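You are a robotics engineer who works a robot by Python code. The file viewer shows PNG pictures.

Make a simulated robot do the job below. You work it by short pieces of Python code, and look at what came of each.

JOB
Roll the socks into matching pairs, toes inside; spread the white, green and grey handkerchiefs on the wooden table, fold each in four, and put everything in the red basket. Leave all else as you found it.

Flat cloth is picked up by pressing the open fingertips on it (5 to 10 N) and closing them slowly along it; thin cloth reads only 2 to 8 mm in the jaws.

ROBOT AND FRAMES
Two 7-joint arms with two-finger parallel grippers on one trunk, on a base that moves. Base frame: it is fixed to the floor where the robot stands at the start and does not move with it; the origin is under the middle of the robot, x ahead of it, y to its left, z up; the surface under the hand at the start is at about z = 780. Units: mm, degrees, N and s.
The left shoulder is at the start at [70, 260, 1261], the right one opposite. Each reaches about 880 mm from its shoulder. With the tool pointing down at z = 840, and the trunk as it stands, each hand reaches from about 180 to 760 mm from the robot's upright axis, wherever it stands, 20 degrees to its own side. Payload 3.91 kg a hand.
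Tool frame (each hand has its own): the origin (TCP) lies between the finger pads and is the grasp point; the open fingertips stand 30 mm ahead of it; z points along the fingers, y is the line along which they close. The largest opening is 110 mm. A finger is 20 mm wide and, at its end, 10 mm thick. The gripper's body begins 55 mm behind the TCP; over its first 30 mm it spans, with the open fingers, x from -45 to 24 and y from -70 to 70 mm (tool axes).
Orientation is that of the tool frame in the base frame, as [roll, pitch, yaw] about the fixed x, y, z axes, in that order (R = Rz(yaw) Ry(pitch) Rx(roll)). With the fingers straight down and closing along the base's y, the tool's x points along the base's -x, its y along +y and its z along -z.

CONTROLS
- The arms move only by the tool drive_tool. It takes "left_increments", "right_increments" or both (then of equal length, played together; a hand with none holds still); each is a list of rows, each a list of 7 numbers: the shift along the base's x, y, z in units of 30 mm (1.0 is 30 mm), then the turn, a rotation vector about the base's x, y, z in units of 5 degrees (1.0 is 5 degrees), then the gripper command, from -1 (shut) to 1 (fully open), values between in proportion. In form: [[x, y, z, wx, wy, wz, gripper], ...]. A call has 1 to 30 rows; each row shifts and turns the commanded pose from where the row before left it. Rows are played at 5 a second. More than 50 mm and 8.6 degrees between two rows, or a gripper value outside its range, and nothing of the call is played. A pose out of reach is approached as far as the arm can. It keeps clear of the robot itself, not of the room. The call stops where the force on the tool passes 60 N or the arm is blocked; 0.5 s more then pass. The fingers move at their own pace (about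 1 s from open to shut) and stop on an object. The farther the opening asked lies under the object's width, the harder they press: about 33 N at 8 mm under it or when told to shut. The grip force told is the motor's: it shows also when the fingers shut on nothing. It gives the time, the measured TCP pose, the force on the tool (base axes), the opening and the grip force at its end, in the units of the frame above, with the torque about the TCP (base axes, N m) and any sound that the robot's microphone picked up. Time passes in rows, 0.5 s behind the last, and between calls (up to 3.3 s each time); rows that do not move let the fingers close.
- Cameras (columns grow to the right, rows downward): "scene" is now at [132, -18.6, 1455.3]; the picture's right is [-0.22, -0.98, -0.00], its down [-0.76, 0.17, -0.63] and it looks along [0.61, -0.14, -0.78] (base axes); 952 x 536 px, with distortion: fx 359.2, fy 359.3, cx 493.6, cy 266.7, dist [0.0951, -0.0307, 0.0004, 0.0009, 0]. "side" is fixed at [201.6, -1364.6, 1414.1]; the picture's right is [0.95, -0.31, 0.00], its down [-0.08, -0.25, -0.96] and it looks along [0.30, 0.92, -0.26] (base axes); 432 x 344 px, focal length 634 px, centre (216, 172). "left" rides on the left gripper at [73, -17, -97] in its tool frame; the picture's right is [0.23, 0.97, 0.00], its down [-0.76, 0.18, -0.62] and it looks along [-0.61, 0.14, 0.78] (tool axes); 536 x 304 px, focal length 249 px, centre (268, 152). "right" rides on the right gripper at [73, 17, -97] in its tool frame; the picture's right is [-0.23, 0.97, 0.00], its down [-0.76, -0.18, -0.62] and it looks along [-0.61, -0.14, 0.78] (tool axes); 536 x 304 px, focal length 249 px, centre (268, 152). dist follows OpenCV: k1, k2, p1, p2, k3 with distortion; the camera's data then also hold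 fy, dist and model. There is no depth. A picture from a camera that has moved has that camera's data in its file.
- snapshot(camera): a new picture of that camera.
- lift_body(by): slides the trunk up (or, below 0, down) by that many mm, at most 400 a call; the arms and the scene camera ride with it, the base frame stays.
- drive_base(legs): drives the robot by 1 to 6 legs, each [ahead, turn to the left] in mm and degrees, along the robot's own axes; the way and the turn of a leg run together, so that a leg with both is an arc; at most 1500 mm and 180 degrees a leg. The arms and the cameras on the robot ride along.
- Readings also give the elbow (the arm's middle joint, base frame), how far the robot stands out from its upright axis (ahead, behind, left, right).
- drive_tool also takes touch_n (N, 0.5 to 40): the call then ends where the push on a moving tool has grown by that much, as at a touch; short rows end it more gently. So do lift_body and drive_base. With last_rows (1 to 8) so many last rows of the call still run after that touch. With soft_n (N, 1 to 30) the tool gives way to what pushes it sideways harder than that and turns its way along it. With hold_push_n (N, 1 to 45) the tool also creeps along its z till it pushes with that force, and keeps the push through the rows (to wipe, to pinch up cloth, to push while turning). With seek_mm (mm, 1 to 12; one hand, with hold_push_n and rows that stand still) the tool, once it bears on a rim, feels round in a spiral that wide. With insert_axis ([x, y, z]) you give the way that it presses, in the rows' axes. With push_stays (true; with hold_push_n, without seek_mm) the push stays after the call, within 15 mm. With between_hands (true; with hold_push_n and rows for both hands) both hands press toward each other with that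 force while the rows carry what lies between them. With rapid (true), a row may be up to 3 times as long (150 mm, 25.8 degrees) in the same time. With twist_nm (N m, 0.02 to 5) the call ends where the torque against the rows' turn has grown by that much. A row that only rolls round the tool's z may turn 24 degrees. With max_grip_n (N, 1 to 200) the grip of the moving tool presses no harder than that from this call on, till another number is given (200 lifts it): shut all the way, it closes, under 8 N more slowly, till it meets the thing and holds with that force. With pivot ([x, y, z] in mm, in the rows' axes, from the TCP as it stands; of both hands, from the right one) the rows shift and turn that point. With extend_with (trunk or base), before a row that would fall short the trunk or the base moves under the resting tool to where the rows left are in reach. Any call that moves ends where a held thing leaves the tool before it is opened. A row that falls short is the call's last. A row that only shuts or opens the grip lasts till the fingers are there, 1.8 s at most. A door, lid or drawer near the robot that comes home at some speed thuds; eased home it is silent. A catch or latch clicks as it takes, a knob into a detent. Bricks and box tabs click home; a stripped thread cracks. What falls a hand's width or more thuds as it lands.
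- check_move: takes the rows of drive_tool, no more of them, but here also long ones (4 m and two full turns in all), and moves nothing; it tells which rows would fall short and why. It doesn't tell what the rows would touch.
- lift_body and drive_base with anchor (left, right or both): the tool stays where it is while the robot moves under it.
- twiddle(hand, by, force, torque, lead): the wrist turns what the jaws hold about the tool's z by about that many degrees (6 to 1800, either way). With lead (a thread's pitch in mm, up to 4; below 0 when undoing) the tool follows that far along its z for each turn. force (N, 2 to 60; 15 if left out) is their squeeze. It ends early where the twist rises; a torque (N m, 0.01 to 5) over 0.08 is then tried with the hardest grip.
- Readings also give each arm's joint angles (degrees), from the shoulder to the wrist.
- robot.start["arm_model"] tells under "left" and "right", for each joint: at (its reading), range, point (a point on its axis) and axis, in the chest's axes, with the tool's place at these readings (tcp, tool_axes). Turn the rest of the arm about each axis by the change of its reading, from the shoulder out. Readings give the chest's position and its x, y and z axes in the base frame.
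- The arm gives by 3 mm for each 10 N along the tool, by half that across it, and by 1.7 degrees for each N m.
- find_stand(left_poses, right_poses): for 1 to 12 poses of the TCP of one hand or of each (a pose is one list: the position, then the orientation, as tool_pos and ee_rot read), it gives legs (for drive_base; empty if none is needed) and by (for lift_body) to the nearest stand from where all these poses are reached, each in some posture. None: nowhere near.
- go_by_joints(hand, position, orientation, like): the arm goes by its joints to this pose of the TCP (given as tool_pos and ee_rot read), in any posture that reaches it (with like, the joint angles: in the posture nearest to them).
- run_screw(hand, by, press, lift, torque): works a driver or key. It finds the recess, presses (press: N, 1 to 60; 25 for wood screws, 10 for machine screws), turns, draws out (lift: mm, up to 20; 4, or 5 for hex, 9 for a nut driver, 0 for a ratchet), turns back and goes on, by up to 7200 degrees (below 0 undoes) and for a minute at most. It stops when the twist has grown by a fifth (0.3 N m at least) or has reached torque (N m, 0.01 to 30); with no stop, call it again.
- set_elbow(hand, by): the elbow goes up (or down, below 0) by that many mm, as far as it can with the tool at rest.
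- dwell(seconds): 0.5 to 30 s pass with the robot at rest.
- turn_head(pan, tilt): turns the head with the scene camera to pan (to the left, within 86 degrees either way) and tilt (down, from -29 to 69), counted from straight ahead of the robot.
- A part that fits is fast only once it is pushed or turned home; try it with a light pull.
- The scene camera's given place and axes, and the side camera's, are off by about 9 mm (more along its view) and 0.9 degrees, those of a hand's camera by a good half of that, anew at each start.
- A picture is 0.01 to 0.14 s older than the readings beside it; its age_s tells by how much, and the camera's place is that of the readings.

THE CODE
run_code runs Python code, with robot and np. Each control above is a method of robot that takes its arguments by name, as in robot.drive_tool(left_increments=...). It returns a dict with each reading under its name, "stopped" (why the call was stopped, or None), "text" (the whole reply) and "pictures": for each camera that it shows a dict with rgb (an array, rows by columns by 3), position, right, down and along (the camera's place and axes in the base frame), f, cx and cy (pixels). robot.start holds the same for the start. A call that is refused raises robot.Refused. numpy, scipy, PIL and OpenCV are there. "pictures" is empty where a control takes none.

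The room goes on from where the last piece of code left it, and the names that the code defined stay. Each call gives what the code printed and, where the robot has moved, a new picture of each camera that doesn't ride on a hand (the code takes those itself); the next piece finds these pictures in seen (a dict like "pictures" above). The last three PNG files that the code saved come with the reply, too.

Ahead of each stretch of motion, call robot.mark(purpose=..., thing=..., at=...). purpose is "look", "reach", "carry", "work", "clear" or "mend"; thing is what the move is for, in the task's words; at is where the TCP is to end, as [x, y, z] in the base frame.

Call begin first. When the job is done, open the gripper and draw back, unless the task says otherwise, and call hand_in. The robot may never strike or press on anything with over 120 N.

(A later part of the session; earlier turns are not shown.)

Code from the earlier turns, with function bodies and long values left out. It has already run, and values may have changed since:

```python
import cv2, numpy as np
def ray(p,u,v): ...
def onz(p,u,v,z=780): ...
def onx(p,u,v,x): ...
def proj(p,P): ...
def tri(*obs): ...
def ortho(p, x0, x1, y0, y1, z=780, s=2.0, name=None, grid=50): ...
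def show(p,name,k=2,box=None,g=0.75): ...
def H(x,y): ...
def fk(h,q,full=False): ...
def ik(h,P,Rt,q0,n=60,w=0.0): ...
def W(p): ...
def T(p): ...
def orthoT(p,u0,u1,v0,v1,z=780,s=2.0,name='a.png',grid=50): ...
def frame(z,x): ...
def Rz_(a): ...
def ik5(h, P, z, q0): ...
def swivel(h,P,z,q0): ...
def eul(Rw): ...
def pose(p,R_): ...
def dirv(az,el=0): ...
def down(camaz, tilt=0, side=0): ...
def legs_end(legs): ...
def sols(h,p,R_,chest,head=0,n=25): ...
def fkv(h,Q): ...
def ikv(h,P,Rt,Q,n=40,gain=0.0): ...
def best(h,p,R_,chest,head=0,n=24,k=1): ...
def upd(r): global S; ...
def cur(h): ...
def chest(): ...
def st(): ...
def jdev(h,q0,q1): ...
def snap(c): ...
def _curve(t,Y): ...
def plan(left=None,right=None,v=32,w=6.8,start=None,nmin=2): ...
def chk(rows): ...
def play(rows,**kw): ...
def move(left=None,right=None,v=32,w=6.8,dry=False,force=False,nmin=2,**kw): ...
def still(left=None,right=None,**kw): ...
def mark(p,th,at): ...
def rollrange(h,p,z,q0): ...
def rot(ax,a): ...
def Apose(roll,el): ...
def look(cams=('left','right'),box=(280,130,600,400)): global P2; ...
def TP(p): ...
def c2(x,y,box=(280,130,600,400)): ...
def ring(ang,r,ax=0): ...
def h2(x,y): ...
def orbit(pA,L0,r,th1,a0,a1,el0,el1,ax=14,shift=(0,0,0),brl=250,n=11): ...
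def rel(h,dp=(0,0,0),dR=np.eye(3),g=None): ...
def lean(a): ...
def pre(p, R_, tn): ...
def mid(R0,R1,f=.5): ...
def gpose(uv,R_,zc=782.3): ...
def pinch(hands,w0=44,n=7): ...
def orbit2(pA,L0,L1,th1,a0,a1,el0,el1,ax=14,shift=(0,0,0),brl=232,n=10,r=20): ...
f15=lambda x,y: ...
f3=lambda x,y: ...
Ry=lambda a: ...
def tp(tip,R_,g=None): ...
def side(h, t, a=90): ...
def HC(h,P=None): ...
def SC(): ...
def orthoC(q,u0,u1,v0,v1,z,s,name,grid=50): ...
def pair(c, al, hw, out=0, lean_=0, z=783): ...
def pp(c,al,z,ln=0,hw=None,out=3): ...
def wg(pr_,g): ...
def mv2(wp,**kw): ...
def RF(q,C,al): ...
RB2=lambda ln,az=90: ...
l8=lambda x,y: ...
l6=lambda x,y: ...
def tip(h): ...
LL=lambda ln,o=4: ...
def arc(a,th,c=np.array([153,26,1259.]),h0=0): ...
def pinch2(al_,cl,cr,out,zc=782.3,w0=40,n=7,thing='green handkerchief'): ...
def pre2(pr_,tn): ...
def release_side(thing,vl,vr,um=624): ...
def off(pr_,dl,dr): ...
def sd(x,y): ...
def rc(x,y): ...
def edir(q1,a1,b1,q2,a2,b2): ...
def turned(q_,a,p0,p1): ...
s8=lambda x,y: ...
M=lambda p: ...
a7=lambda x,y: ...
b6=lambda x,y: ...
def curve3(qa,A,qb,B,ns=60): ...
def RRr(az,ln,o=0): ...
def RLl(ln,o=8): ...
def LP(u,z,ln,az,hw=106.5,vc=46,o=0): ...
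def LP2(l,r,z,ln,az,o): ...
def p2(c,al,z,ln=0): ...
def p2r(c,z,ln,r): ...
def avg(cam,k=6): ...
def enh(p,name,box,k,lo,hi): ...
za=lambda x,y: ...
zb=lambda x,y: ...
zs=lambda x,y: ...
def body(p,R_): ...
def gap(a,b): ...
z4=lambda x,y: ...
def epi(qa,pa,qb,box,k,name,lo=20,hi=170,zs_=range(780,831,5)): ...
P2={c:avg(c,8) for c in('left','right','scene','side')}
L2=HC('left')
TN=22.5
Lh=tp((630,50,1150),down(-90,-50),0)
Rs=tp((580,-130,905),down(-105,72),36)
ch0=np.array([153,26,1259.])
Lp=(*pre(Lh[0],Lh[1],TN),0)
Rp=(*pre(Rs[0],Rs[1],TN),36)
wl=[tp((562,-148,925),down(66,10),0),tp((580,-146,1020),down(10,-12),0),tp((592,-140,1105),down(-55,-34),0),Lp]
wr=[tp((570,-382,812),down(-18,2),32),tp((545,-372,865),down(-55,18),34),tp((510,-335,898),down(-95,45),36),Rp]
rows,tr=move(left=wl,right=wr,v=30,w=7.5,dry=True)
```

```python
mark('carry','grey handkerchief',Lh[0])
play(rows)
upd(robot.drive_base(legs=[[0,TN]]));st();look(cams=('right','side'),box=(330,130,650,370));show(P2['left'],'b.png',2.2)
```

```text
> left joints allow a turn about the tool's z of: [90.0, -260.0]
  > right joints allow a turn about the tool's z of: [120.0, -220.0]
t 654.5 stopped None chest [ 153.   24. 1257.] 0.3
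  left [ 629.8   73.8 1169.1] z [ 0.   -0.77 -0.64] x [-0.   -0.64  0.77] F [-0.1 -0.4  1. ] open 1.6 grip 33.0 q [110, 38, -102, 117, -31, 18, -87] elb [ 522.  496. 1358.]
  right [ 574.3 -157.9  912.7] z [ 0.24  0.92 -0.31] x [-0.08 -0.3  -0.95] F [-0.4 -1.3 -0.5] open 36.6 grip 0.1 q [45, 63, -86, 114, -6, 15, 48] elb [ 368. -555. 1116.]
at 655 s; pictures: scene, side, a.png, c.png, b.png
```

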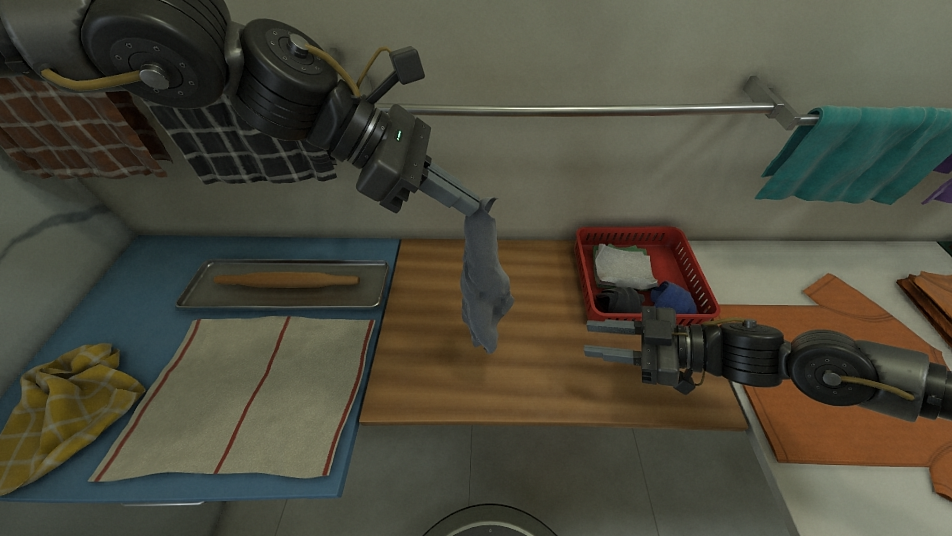

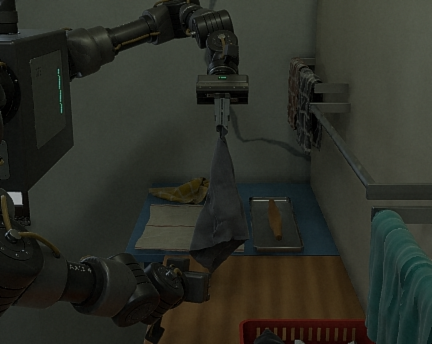

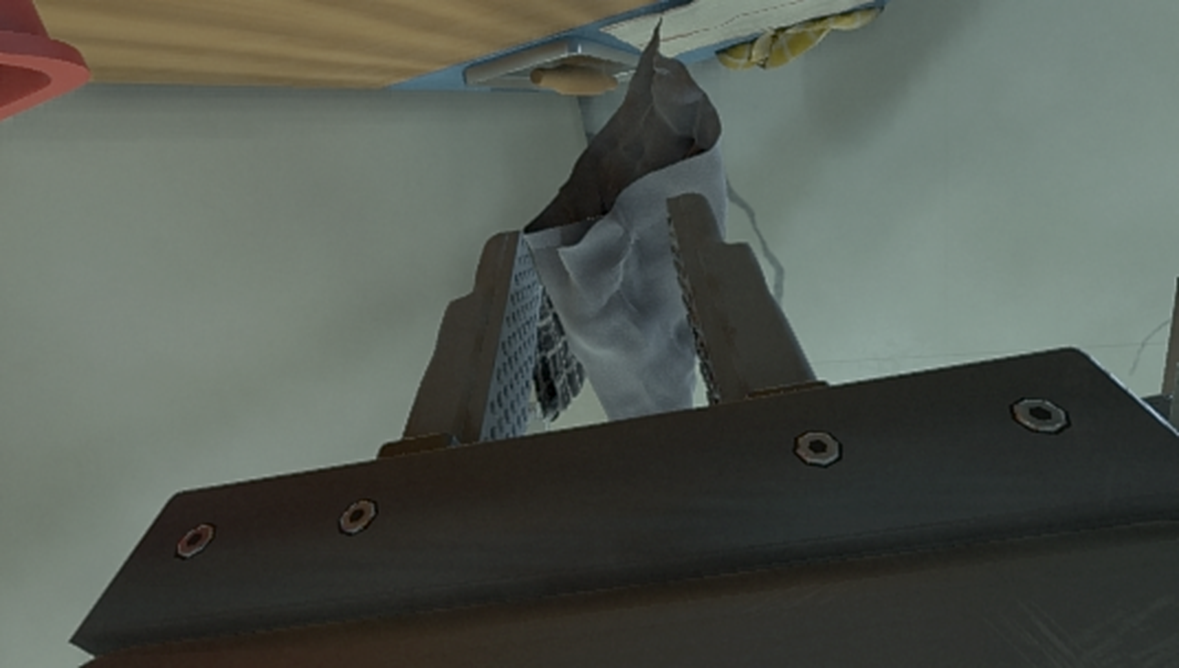

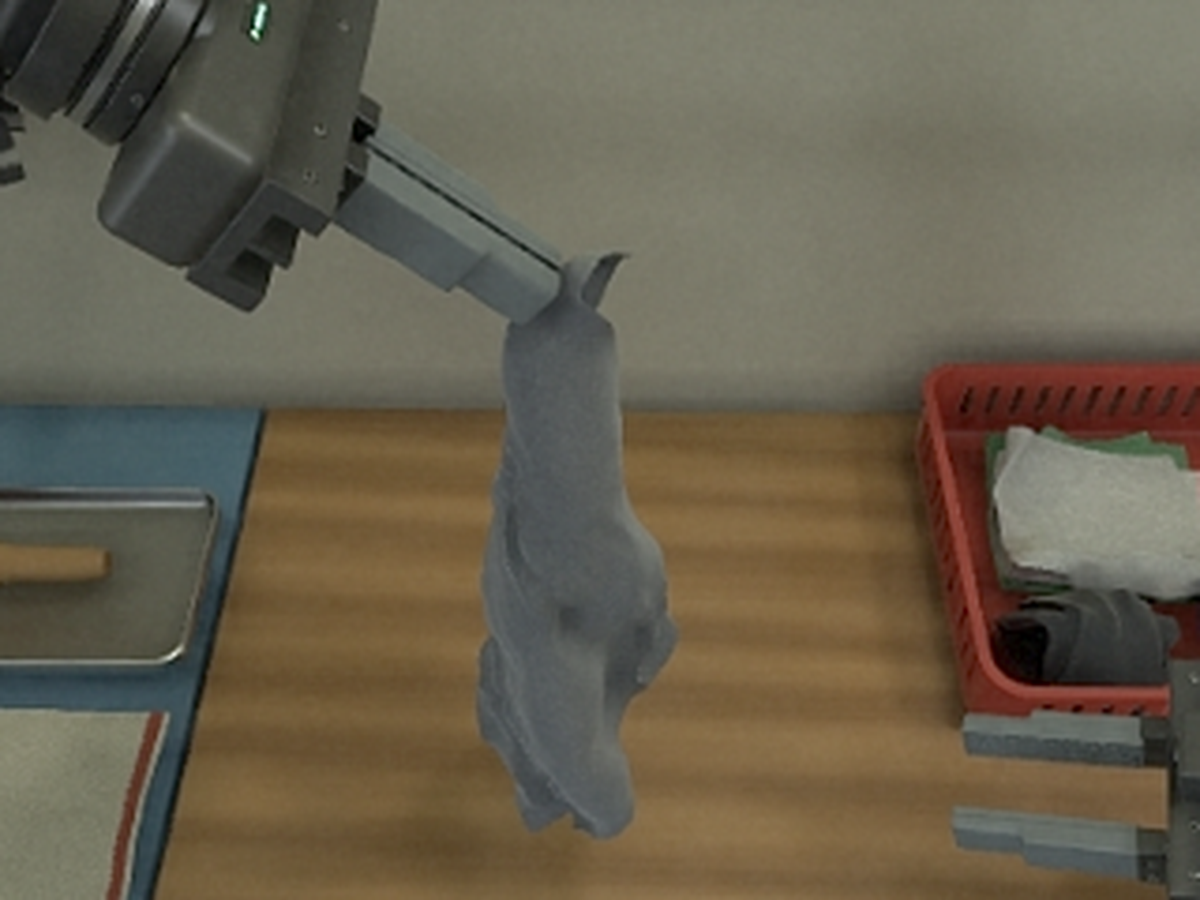

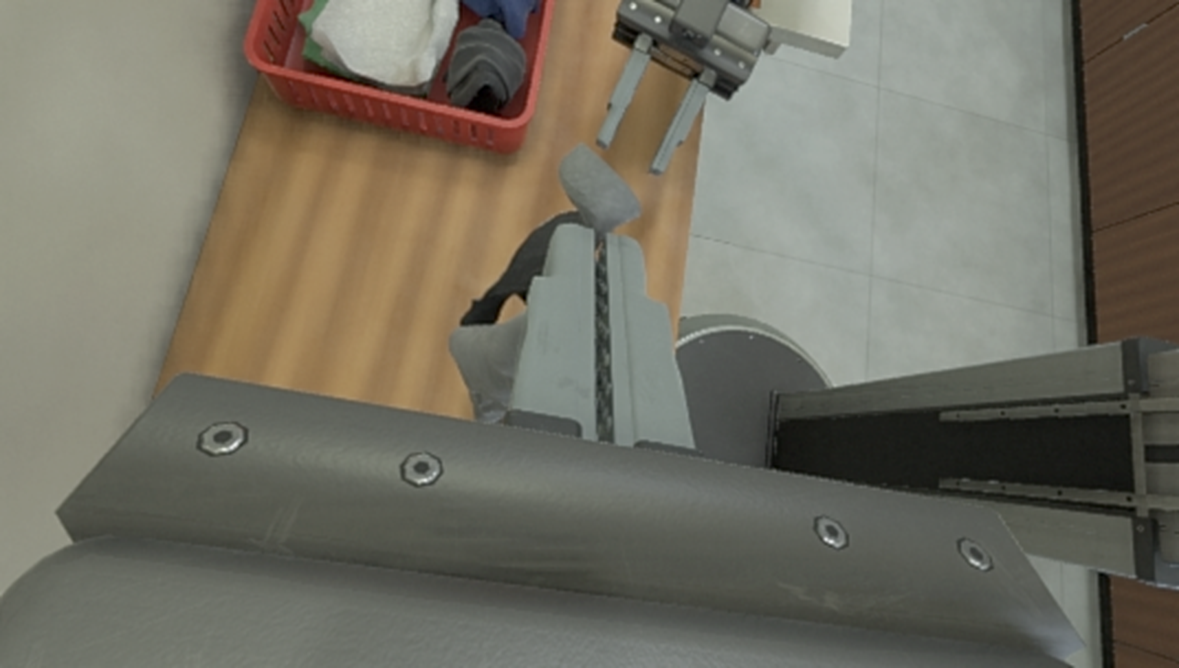

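```python
P2={c:avg(c,8) for c in('left','right','scene','side')}
enh(P2['right'],'a.png',(215,0,355,200),6,10,130)
enh(P2['side'],'b.png',(170,110,270,290),6.5,5,85)
enh(P2['left'],'c.png',(190,55,310,205),8,10,160)
```

```text
at 659 s; pictures: a.png, b.png, c.png
```

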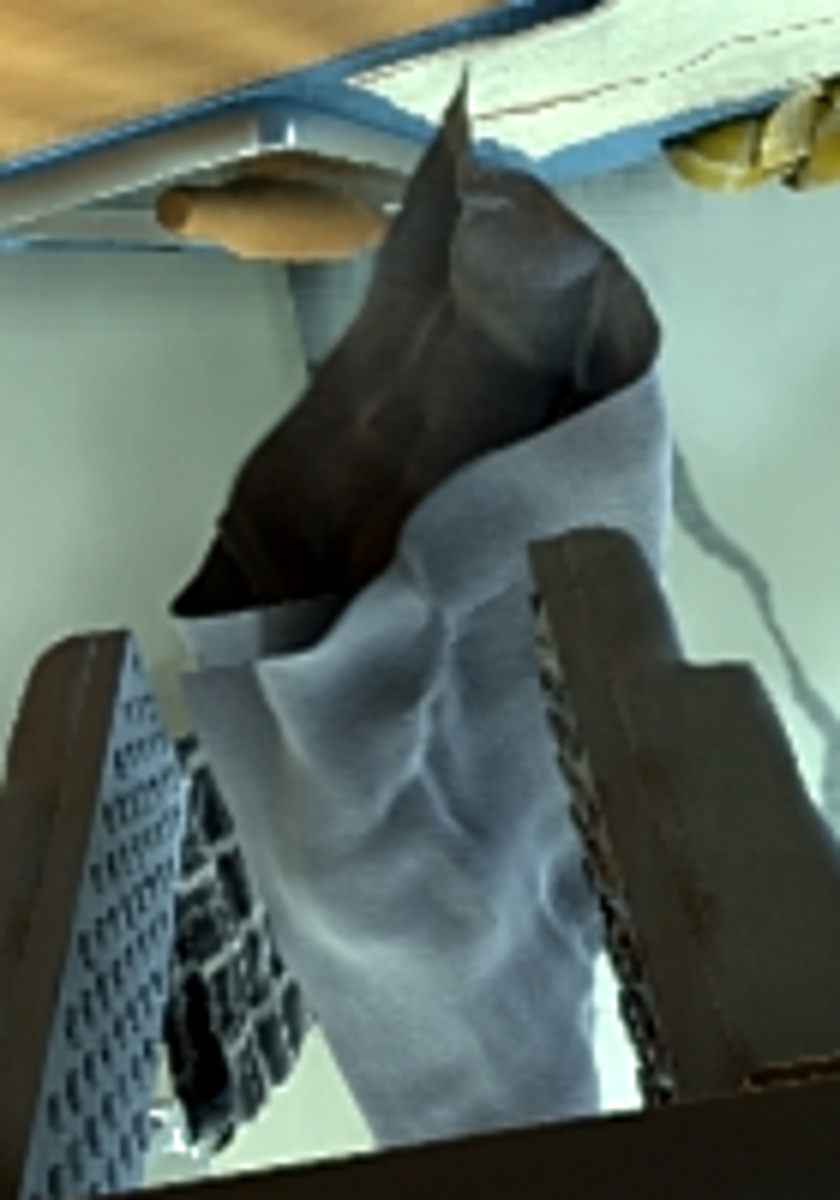

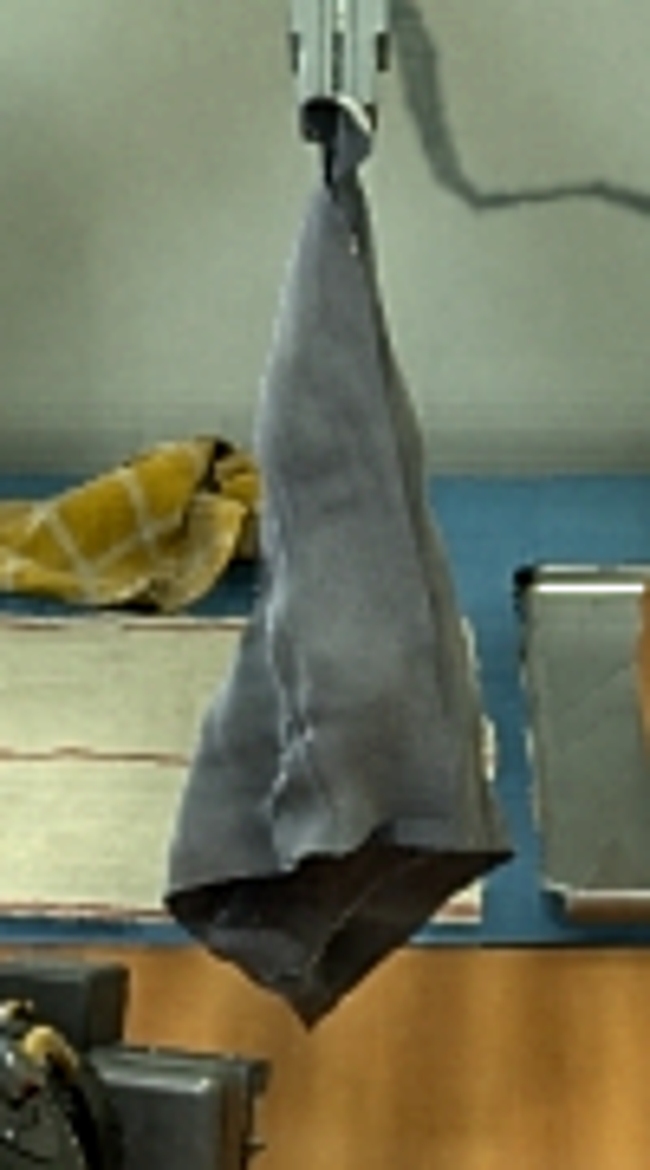

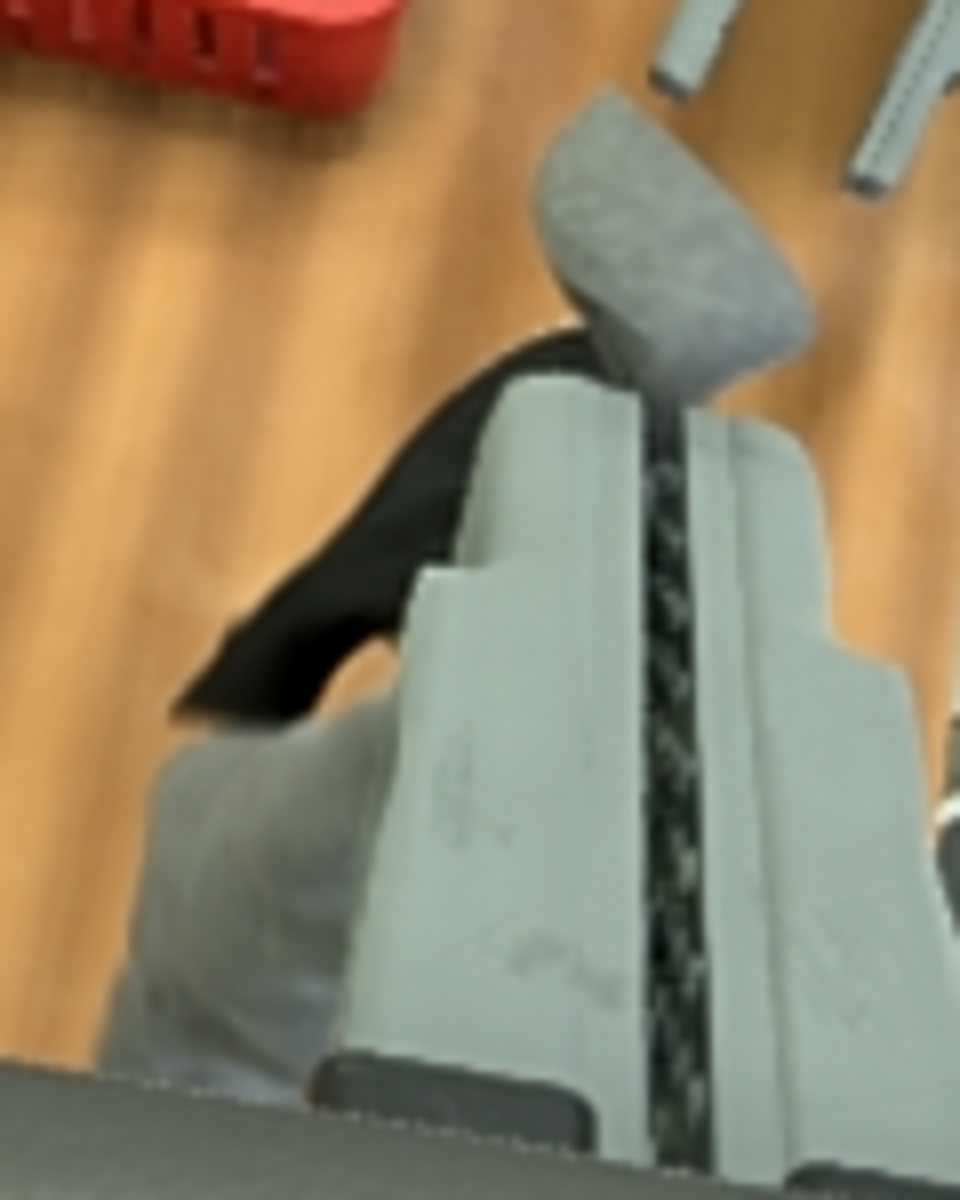

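```python
Rr_=HC('right');Ll_=HC('left');Sd=TP(P2['side']);Sc=SC()
ra=lambda x,y:(215+(x+.5)/6-.5,(y+.5)/6-.5)
sb=lambda x,y:(170+(x+.5)/6.5-.5+0.4,110+(y+.5)/6.5-.5+3.4)
sb2=lambda x,y:(170+(x+.5)/6.5-.5-0.4,110+(y+.5)/6.5-.5-3.4)
lc=lambda x,y:(190+(x+.5)/8-.5,55+(y+.5)/8-.5)
print('tip in side',proj(Sd,tip('left')),'seen approx',(170+340/6.5,110+125/6.5))
print('scene cam',Sc['position'].round(),'tip in scene',proj(Sc,tip('left')))
B_=(330,130,650,370)
print('C',tri((Rr_,*ra(465,65)),(Sc,*c2(532,830,B_))))
print('D',tri((Rr_,*ra(185,675)),(Ll_,*lc(172,715))))
print('Bfold',tri((Rr_,*ra(172,612)),(Ll_,*lc(165,765))))
for nm,a,b in[('C',(465,65),(310,1028)),('near',(660,350),(165,900)),('bump',(260,660),(285,870)),('Bf',(172,612),(512,855))]:
    print(nm,tri((Rr_,*ra(*a)),(Sd,*sb(*b))),tri((Rr_,*ra(*a)),(Sd,*sb2(*b))))
enh(P2['scene'],'a.png',(440,185,540,365),6.5,35,135)
```

```text
tip in side [[222.36295633 132.43585908]] seen approx (222.30769230769232, 129.23076923076923)
scene cam [ 294.   22. 1452.] tip in scene [[471.98218512 208.06056734]]
C (array([598.2624838 ,  64.79900468, 827.37485478]), [4.2, 4.2])
D (array([678.10516012,  27.66871861, 933.21011491]), [1.9, 1.9])
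Bfold (array([679.55530197,  33.9756855 , 920.03276293]), [1.0, 1.0])
C (array([615.63881525, 111.09007406, 819.34903577]), [4.4, 4.4]) (array([617.38519565, 141.34808192, 818.56890767]), [1.4, 1.4])
near (array([571.5523958 ,  52.32561682, 888.38531122]), [0.9, 0.9]) (array([571.56742214,  81.16155309, 890.8077682 ]), [2.9, 2.9])
bump (array([622.71565319, -33.10384152, 926.61496306]), [10.4, 10.4]) (array([624.42543358, -19.34732135, 932.15136449]), [15.4, 15.4])
Bf (array([682.57889736,  33.2522829 , 916.68175478]), [5.2, 5.2]) (array([685.16966169,  48.25316825, 922.04731475]), [0.4, 0.4])
at 659 s; pictures: a.png
```

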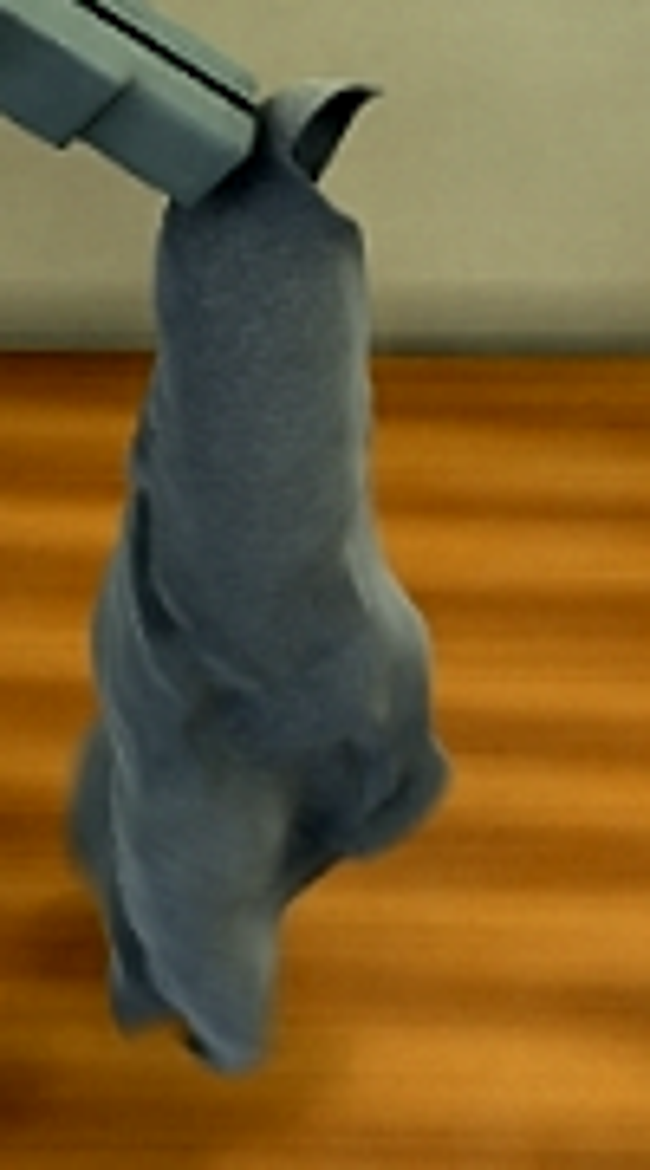

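```python
def handpts(p,R_):
    g=[p+R_@np.array([x,y,z]) for x in(-45,-10,24) for y in(-70,-35,0,35,70) for z in(-55,-85,-110)]
    g+=[p+R_@np.array([x,y,z]) for x in(-10,10) for y in(-20,20) for z in(30,0,-30)]
    g+=[p+R_@np.array([x,y,z]) for x in(60,92) for y in(-35,0) for z in(-80,-118)]
    g+=[p+R_@np.array([50*np.cos(a),50*np.sin(a),z]) for a in np.arange(0,6.28,.6) for z in(-130,-170,-210,-250)]
    return np.array(g)
def railgap(tr_):
    P_,Rs_,g=tr_;return min((np.hypot(handpts(p,r)[:,0]-845,handpts(p,r)[:,2]-1169)-9).min() for p,r in zip(P_,Rs_)).round(1)
wl=[tp((722,140,1148),down(-52,-50),0),tp((806,215,1128),down(-17,-50),0)]
wr=[tp((572,-235,915),down(-100,42),36),tp((560,-330,905),down(-92,12),40)]
rows,tr=move(left=wl,right=wr,v=22,w=5,dry=True);print(railgap(tr['left']))
ch0=chest()[0]
for t_,az,ti in[((806,215,1128),-17,-50),((760,140,1080),-15,-50),((680,10,950),-5,-52),((580,-145,820),10,-60),((580,-145,820),35,-60),((580,-145,820),-15,-60)]:
    a=tp(t_,down(az,ti));print(t_,az,best('left',a[0],a[1],ch0,0))
```

```text
rows 15 every row is in reach
33.9
(806, 215, 1128) -17 (30, [111, 40, -105, 114, -53, -28, -38])
(760, 140, 1080) -15 (22, [112, 25, -114, 121, -57, -39, -13])
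(680, 10, 950) -5 (14, [48, 11, -78, 116, -4, -100, -101])
(580, -145, 820) 10 (0, [45, -23, -106, 72, -20, -107, -50])
(580, -145, 820) 35 (-13, [39, -37, -97, 41, -20, -110, -41])
(580, -145, 820) -15 (7, [58, -15, -125, 90, 8, -93, -71])
at 659 s; pictures: scene, side
```

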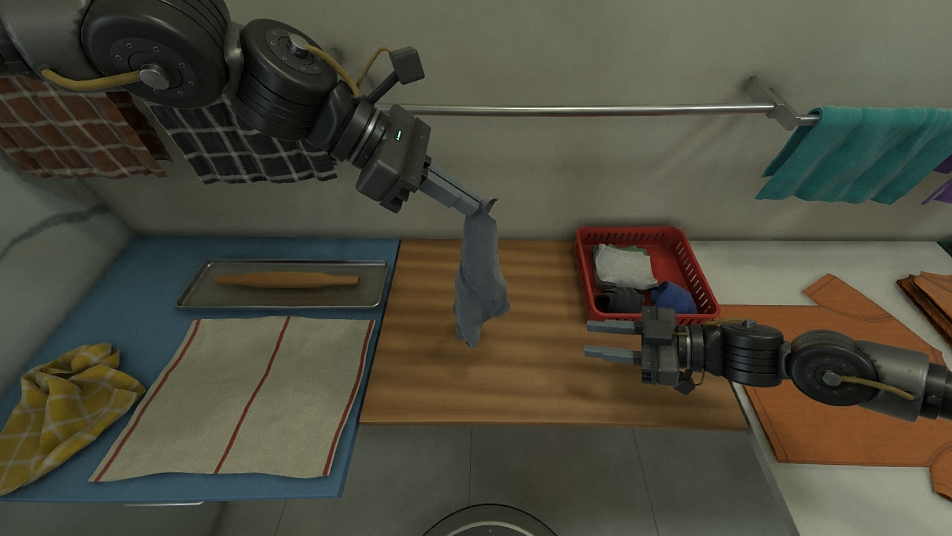

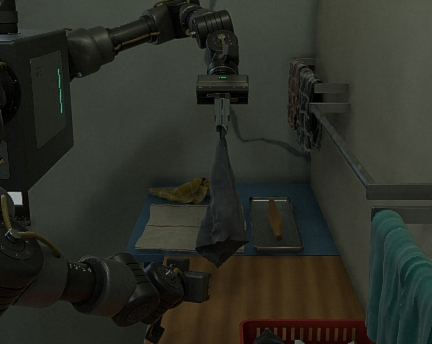

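```python
RH=down(-90,-50)
wl=[tp((700,-55,1146),RH,0),tp((752,-168,1122),RH,0)]
wr=[tp((548,-200,908),down(-100,44),34),tp((530,-250,890),down(-95,16),32)]
rows,tr=move(left=wl,right=wr,v=20,w=5,dry=True);print(railgap(tr['left']))
# ease in and out so that the cloth does not swing
def ease(rows,N):
    o={}
    for h,a in rows.items():
        c=np.r_[np.zeros((1,6)),np.cumsum(a[:,:6],0)];s=np.linspace(0,1,N+1);s=(s-np.sin(2*np.pi*s)/(2*np.pi)*0.8)*len(a)
        cc=np.stack([np.interp(s,np.arange(len(c)),c[:,j]) for j in range(6)],1);g=np.interp(s[1:],np.arange(1,len(a)+1),a[:,6])
        o[h]=np.c_[np.diff(cc,axis=0),g]
    return o
rows=ease(rows,15);print(chk(rows),max(np.linalg.norm(a[:,3:6],axis=1).max()*5 for a in rows.values()))
if railgap(tr['left'])>8:
    mark('carry','grey handkerchief',wl[-1][0]);play(rows);upd(robot.dwell(seconds=1));st();look(cams=('right','side'),box=(380,130,700,370))
```

```text
rows 13 every row is in reach
14.0
every row is in reach 7.830193238619466
  > left joints allow a turn about the tool's z of: [110.0, -310.0]
  > right joints allow a turn about the tool's z of: [100.0, -240.0]
t 664.0 stopped None chest [ 153.   26. 1257.] 0.2
  left [ 751.8 -144.4 1141.8] z [ 0.   -0.77 -0.64] x [-0.   -0.64  0.77] F [-0.2 -0.2  0.8] open 1.6 grip 33.2 q [102, -1, -103, 67, -30, 27, -92] elb [ 593.  252. 1329.]
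  right [ 529.1 -257.9  919. ] z [ 0.02  0.27 -0.96] x [-0.08 -0.96 -0.27] F [ 0.1 -0.7  0. ] open 33.5 grip 0.1 q [75, 60, -90, 131, -69, -10, 72] elb [ 434. -545. 1203.]
at 664 s; pictures: scene, side, a.png, b.png, c.png
```

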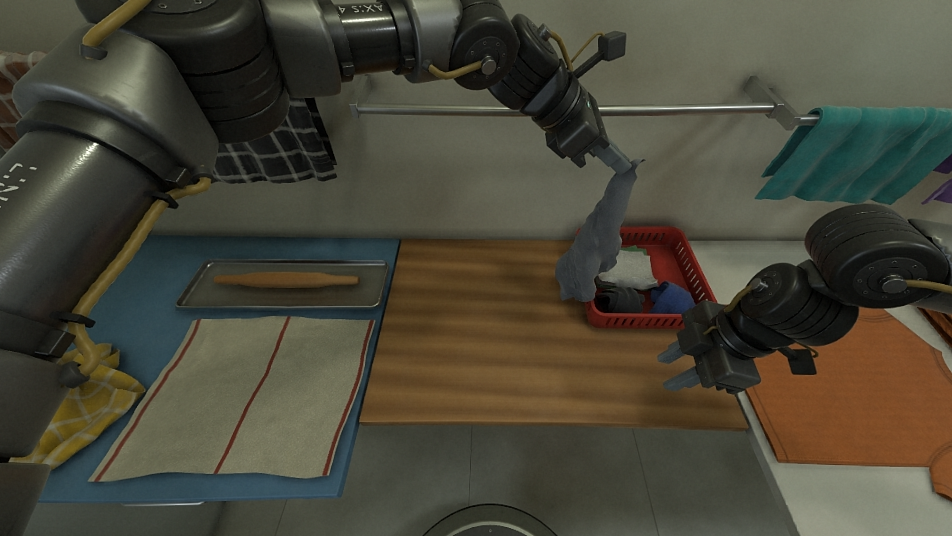

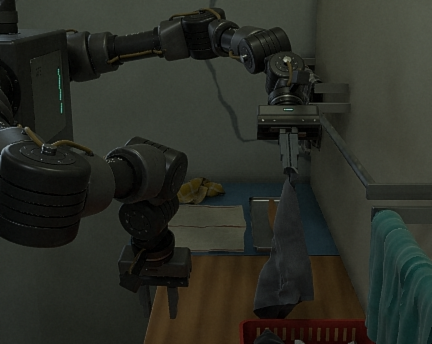

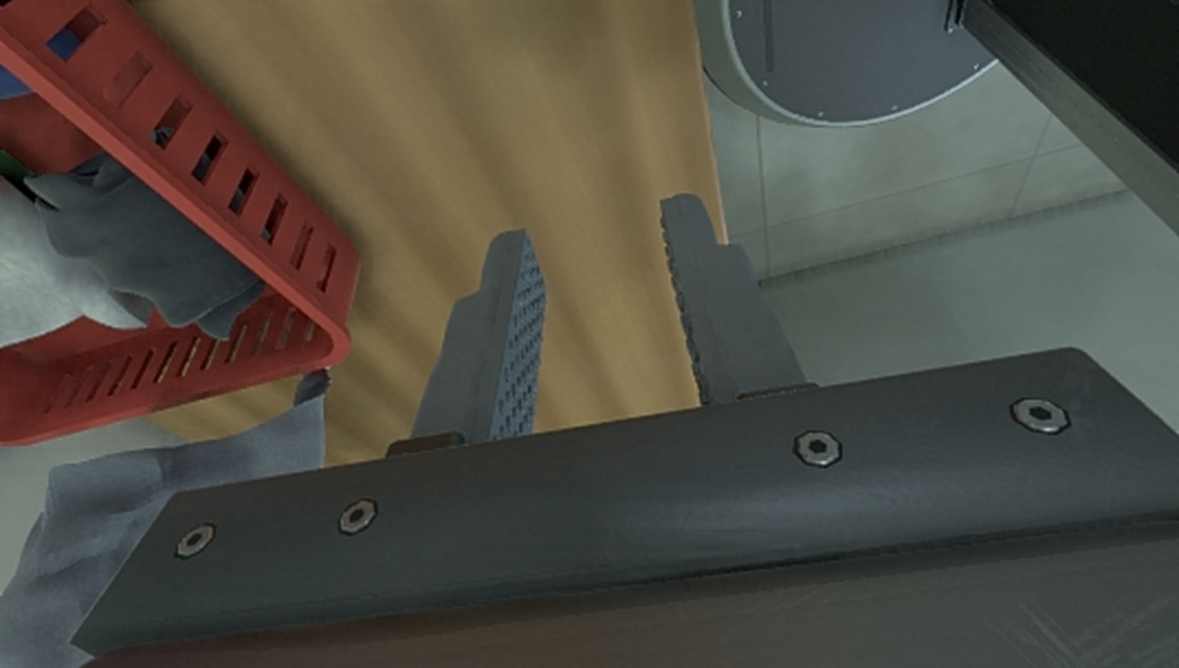

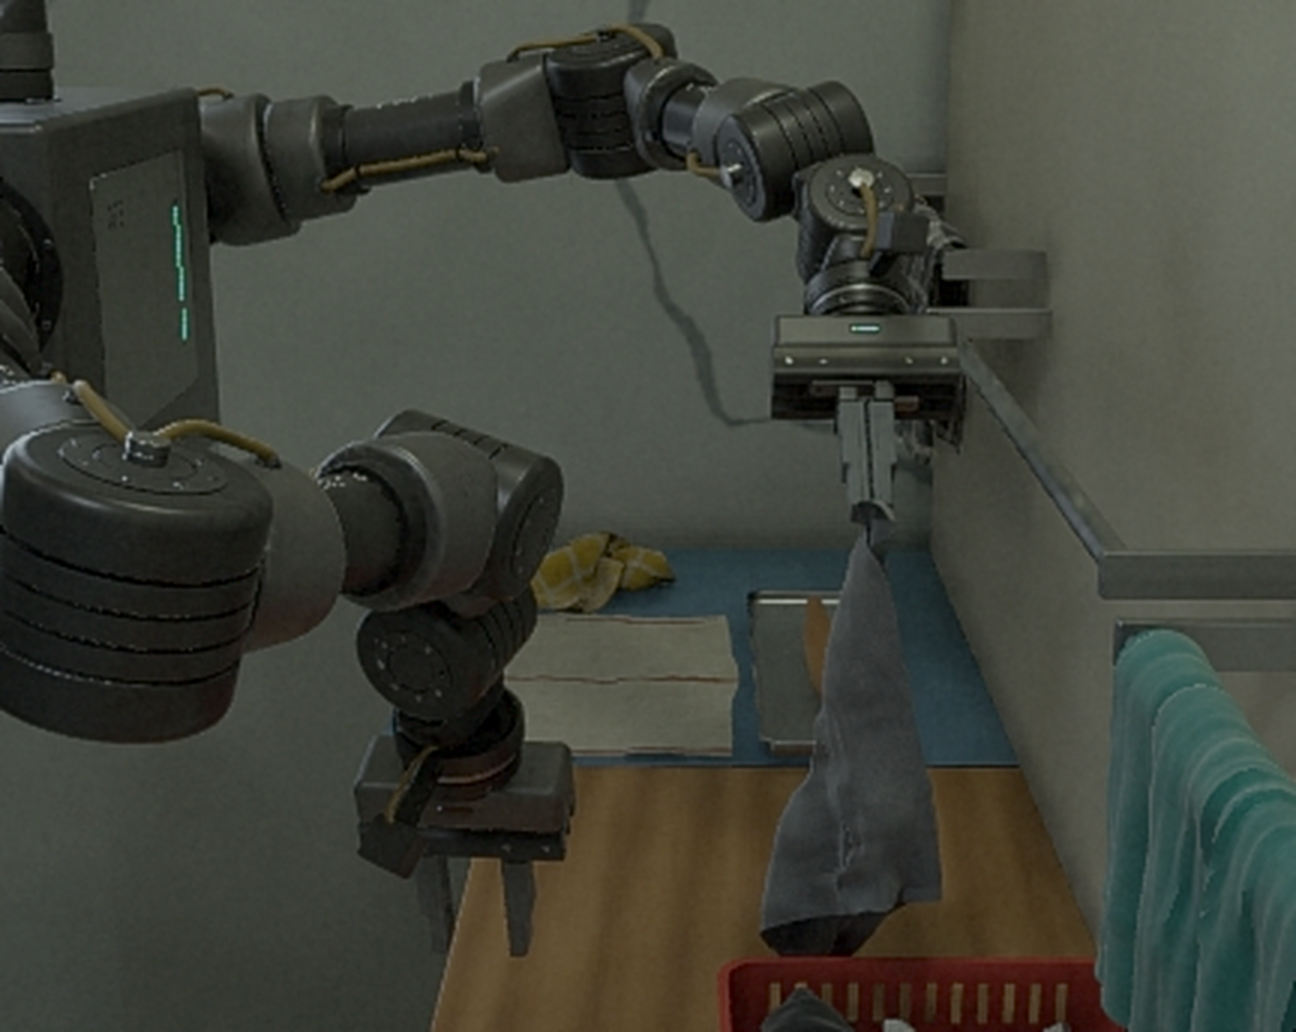

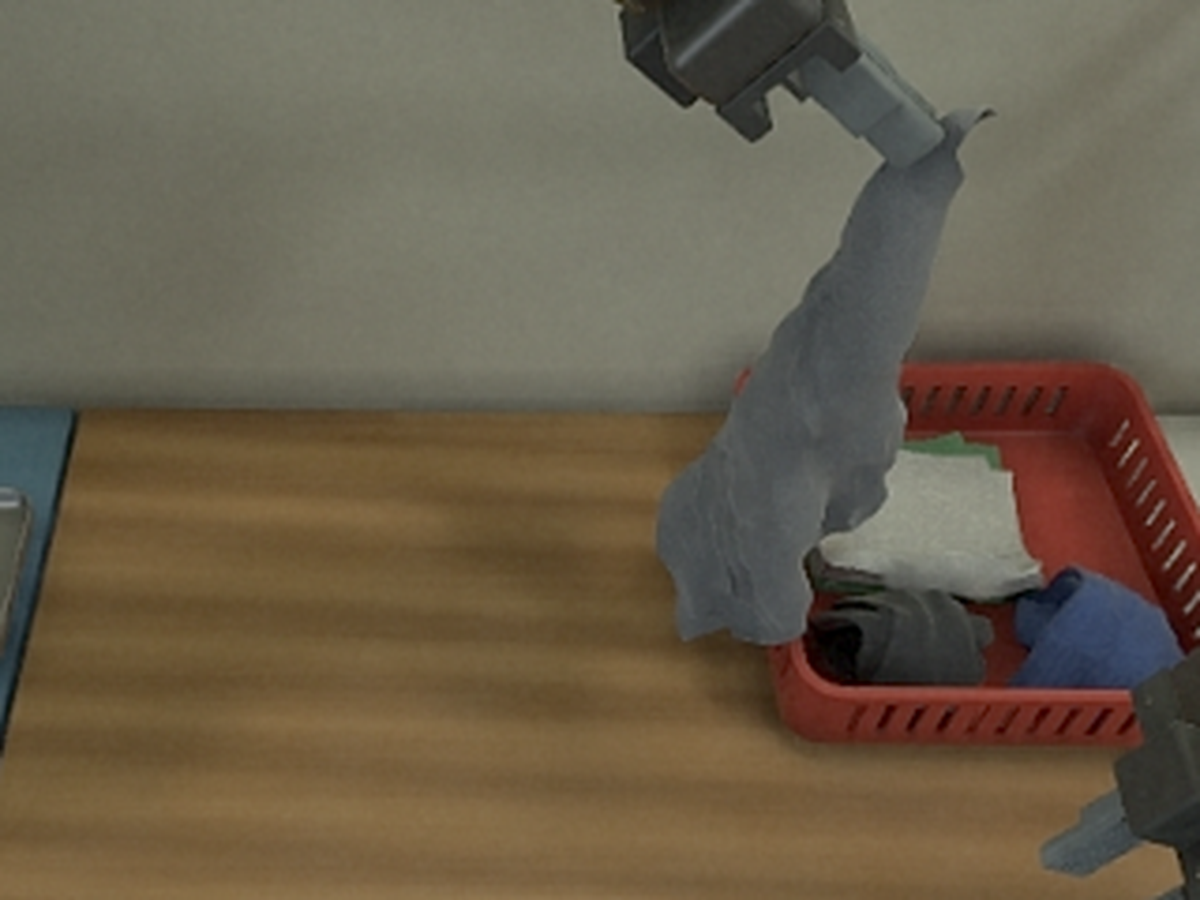

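```python
mark('work','grey handkerchief',(660,60,980))
move(left=[tp((745,-158,1109),RH,0),tp((724,-128,1098),RH,0),tp((700,-88,1074),RH,0)],v=13);st();look(cams=('right','side'),box=(380,130,700,370))
```

```text
> left joints allow a turn about the tool's z of: [100.0, -290.0]
t 666.4 stopped None chest [ 153.   26. 1257.] 0.2
  left [ 700.2  -64.7 1093.6] z [-0.   -0.77 -0.64] x [ 0.   -0.64  0.77] F [ 0.  -0.1  0.8] open 1.6 grip 33.4 q [100, 14, -105, 92, -26, 16, -91] elb [ 591.  350. 1311.]
  right [ 529.1 -257.9  919. ] z [ 0.02  0.27 -0.96] x [-0.08 -0.96 -0.28] F [ 0.1 -0.4  0.1] open 33.5 grip 0.1 q [75, 60, -90, 131, -69, -10, 72] elb [ 434. -545. 1202.]
at 667 s; pictures: scene, side, a.png, b.png, c.png
```

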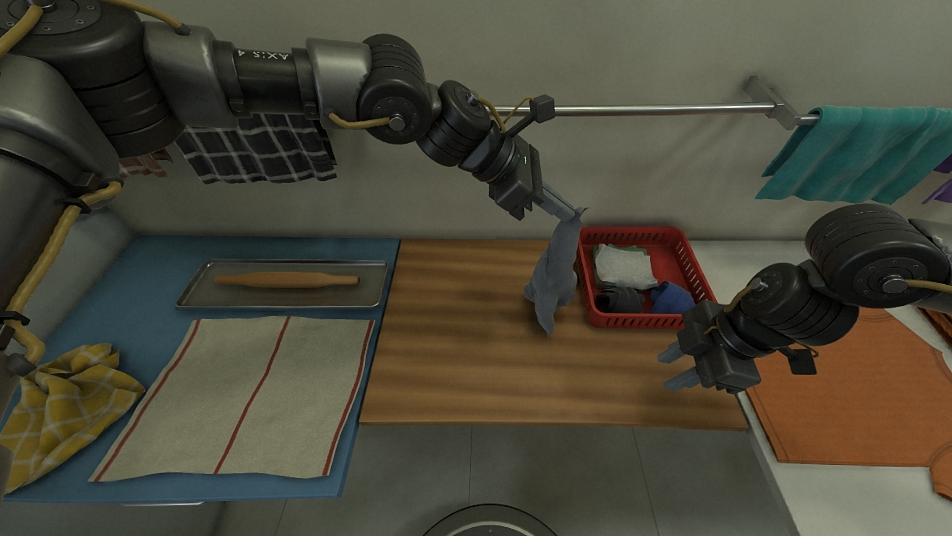

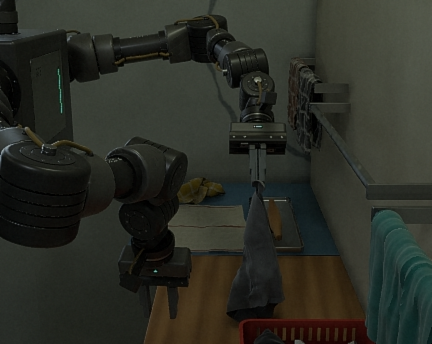

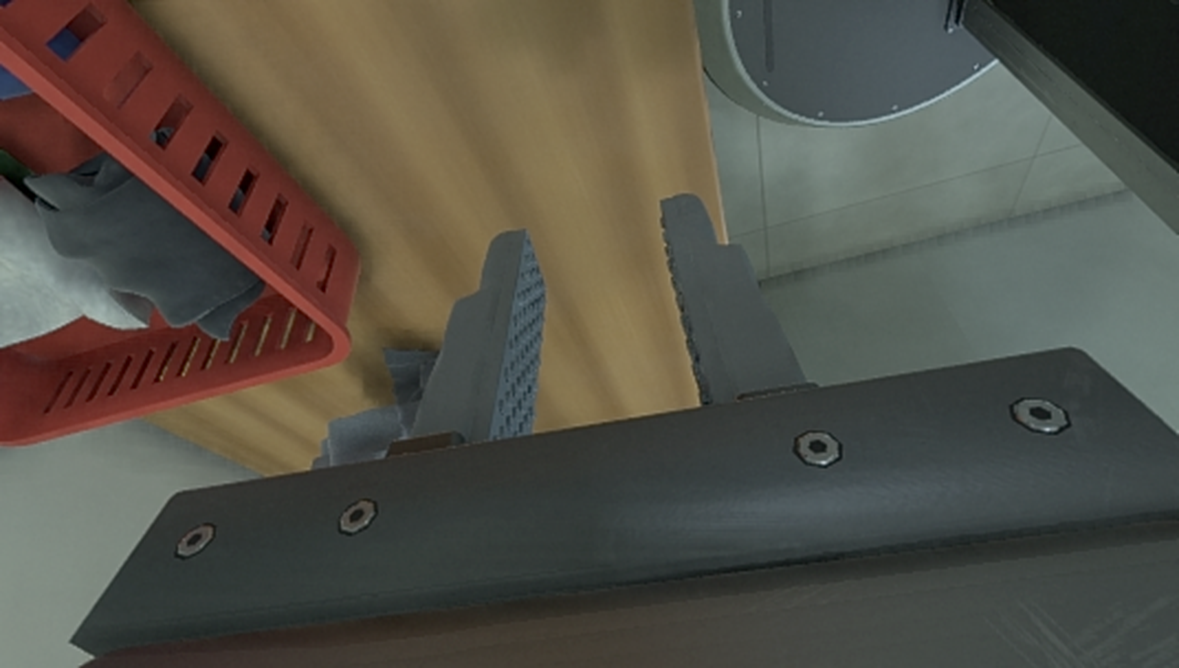

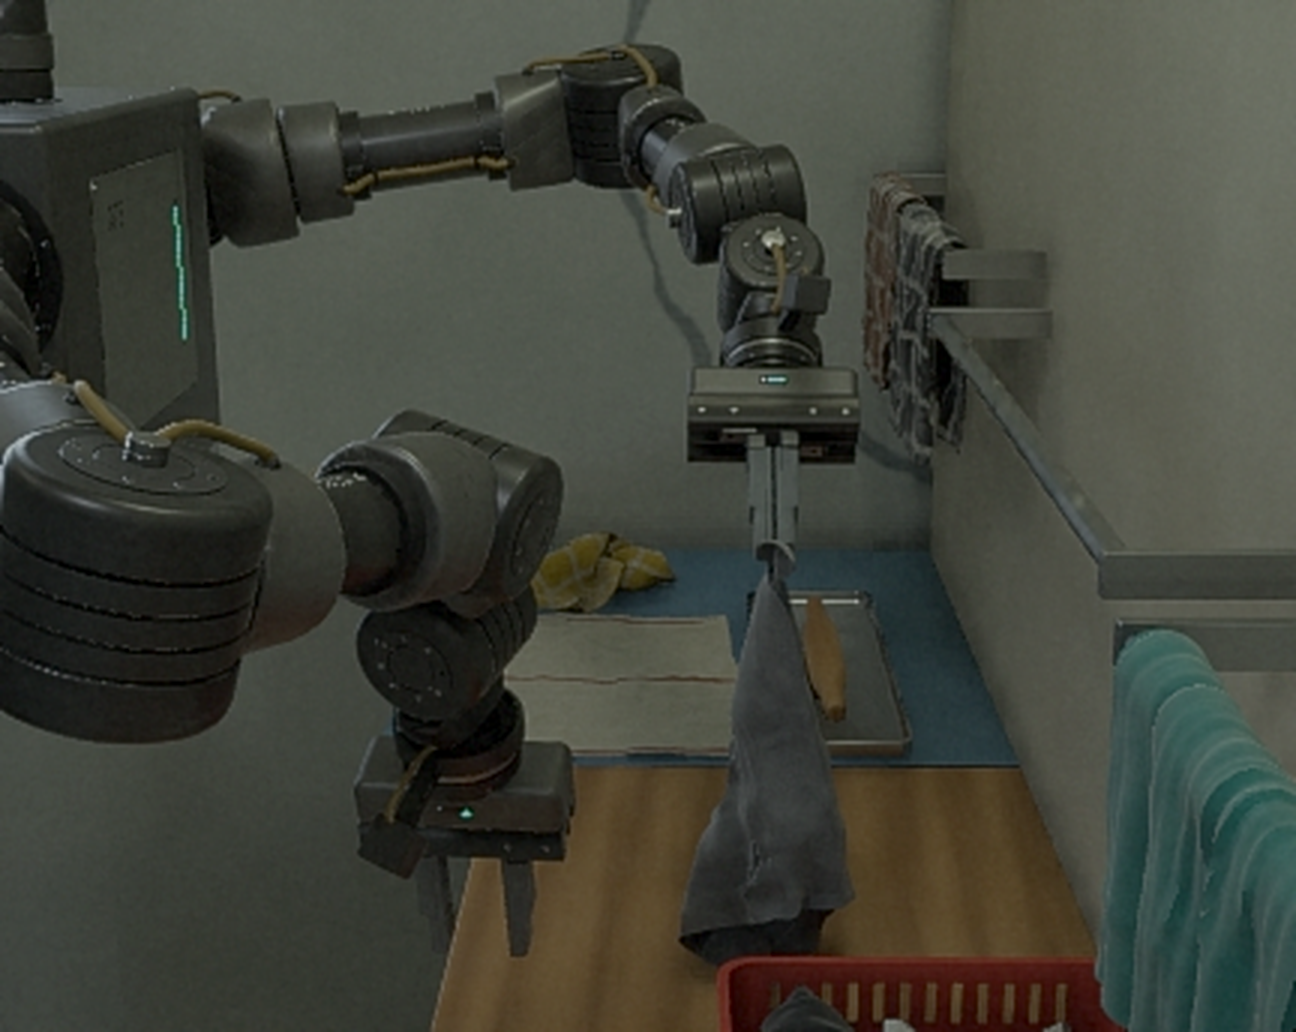

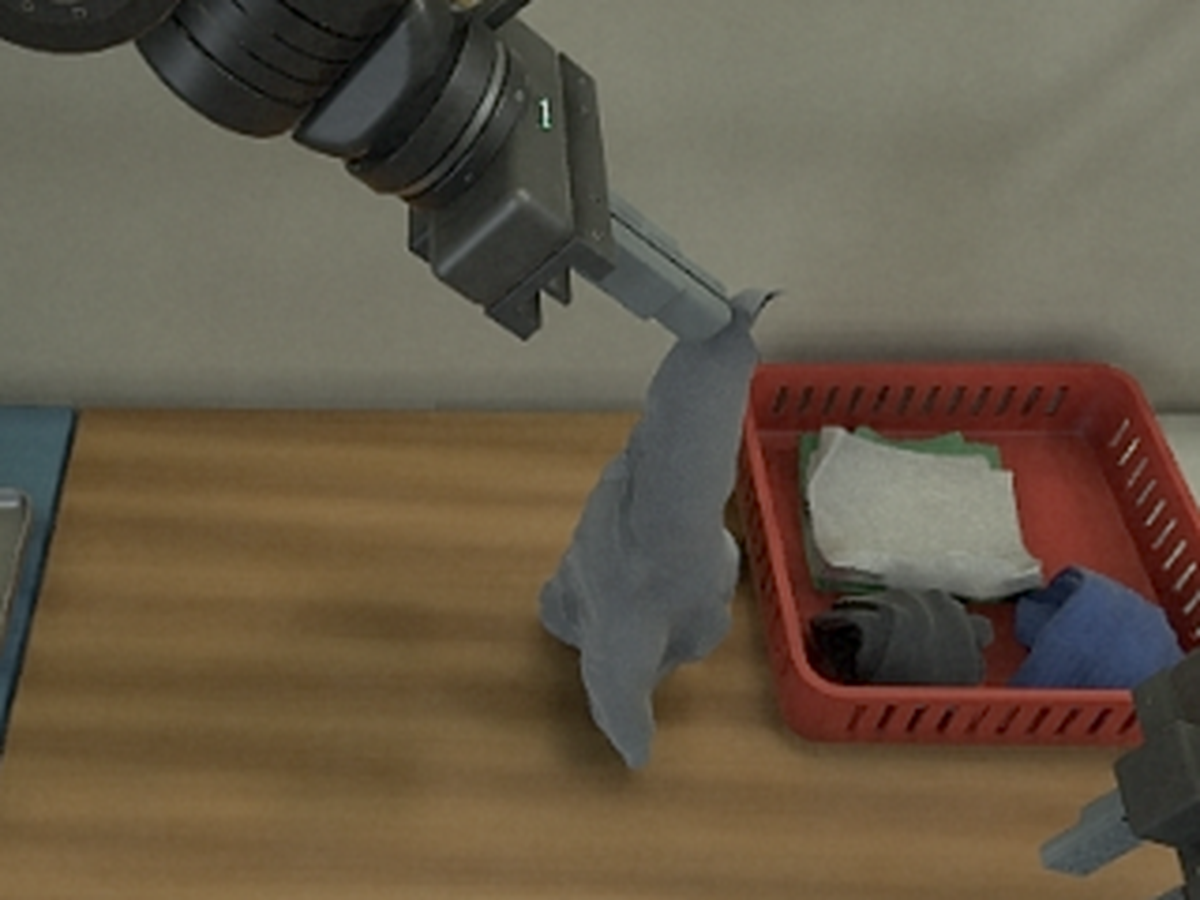

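```python
move(left=[tp((693,-62,1045),RH,0),tp((686,-28,1005),RH,0)],v=13);st();look(cams=('left','side'),box=(380,160,700,400))
```

```text
> left joints allow a turn about the tool's z of: [90.0, -290.0]
t 670.6 stopped None chest [ 153.   26. 1257.] 0.2
  left [ 685.3   -4.2 1023.4] z [ 0.   -0.77 -0.64] x [-0.   -0.64  0.77] F [ 0.1 -0.3  0.8] open 1.6 grip 32.7 q [93, 22, -109, 98, -23, 12, -99] elb [ 583.  403. 1268.]
  right [ 529.2 -257.7  919. ] z [ 0.02  0.27 -0.96] x [-0.08 -0.96 -0.27] F [-0.  -0.5 -0.3] open 33.5 grip 0.1 q [75, 60, -90, 131, -69, -10, 72] elb [ 434. -545. 1202.]
at 671 s; pictures: scene, side, a.png, b.png, c.png
```

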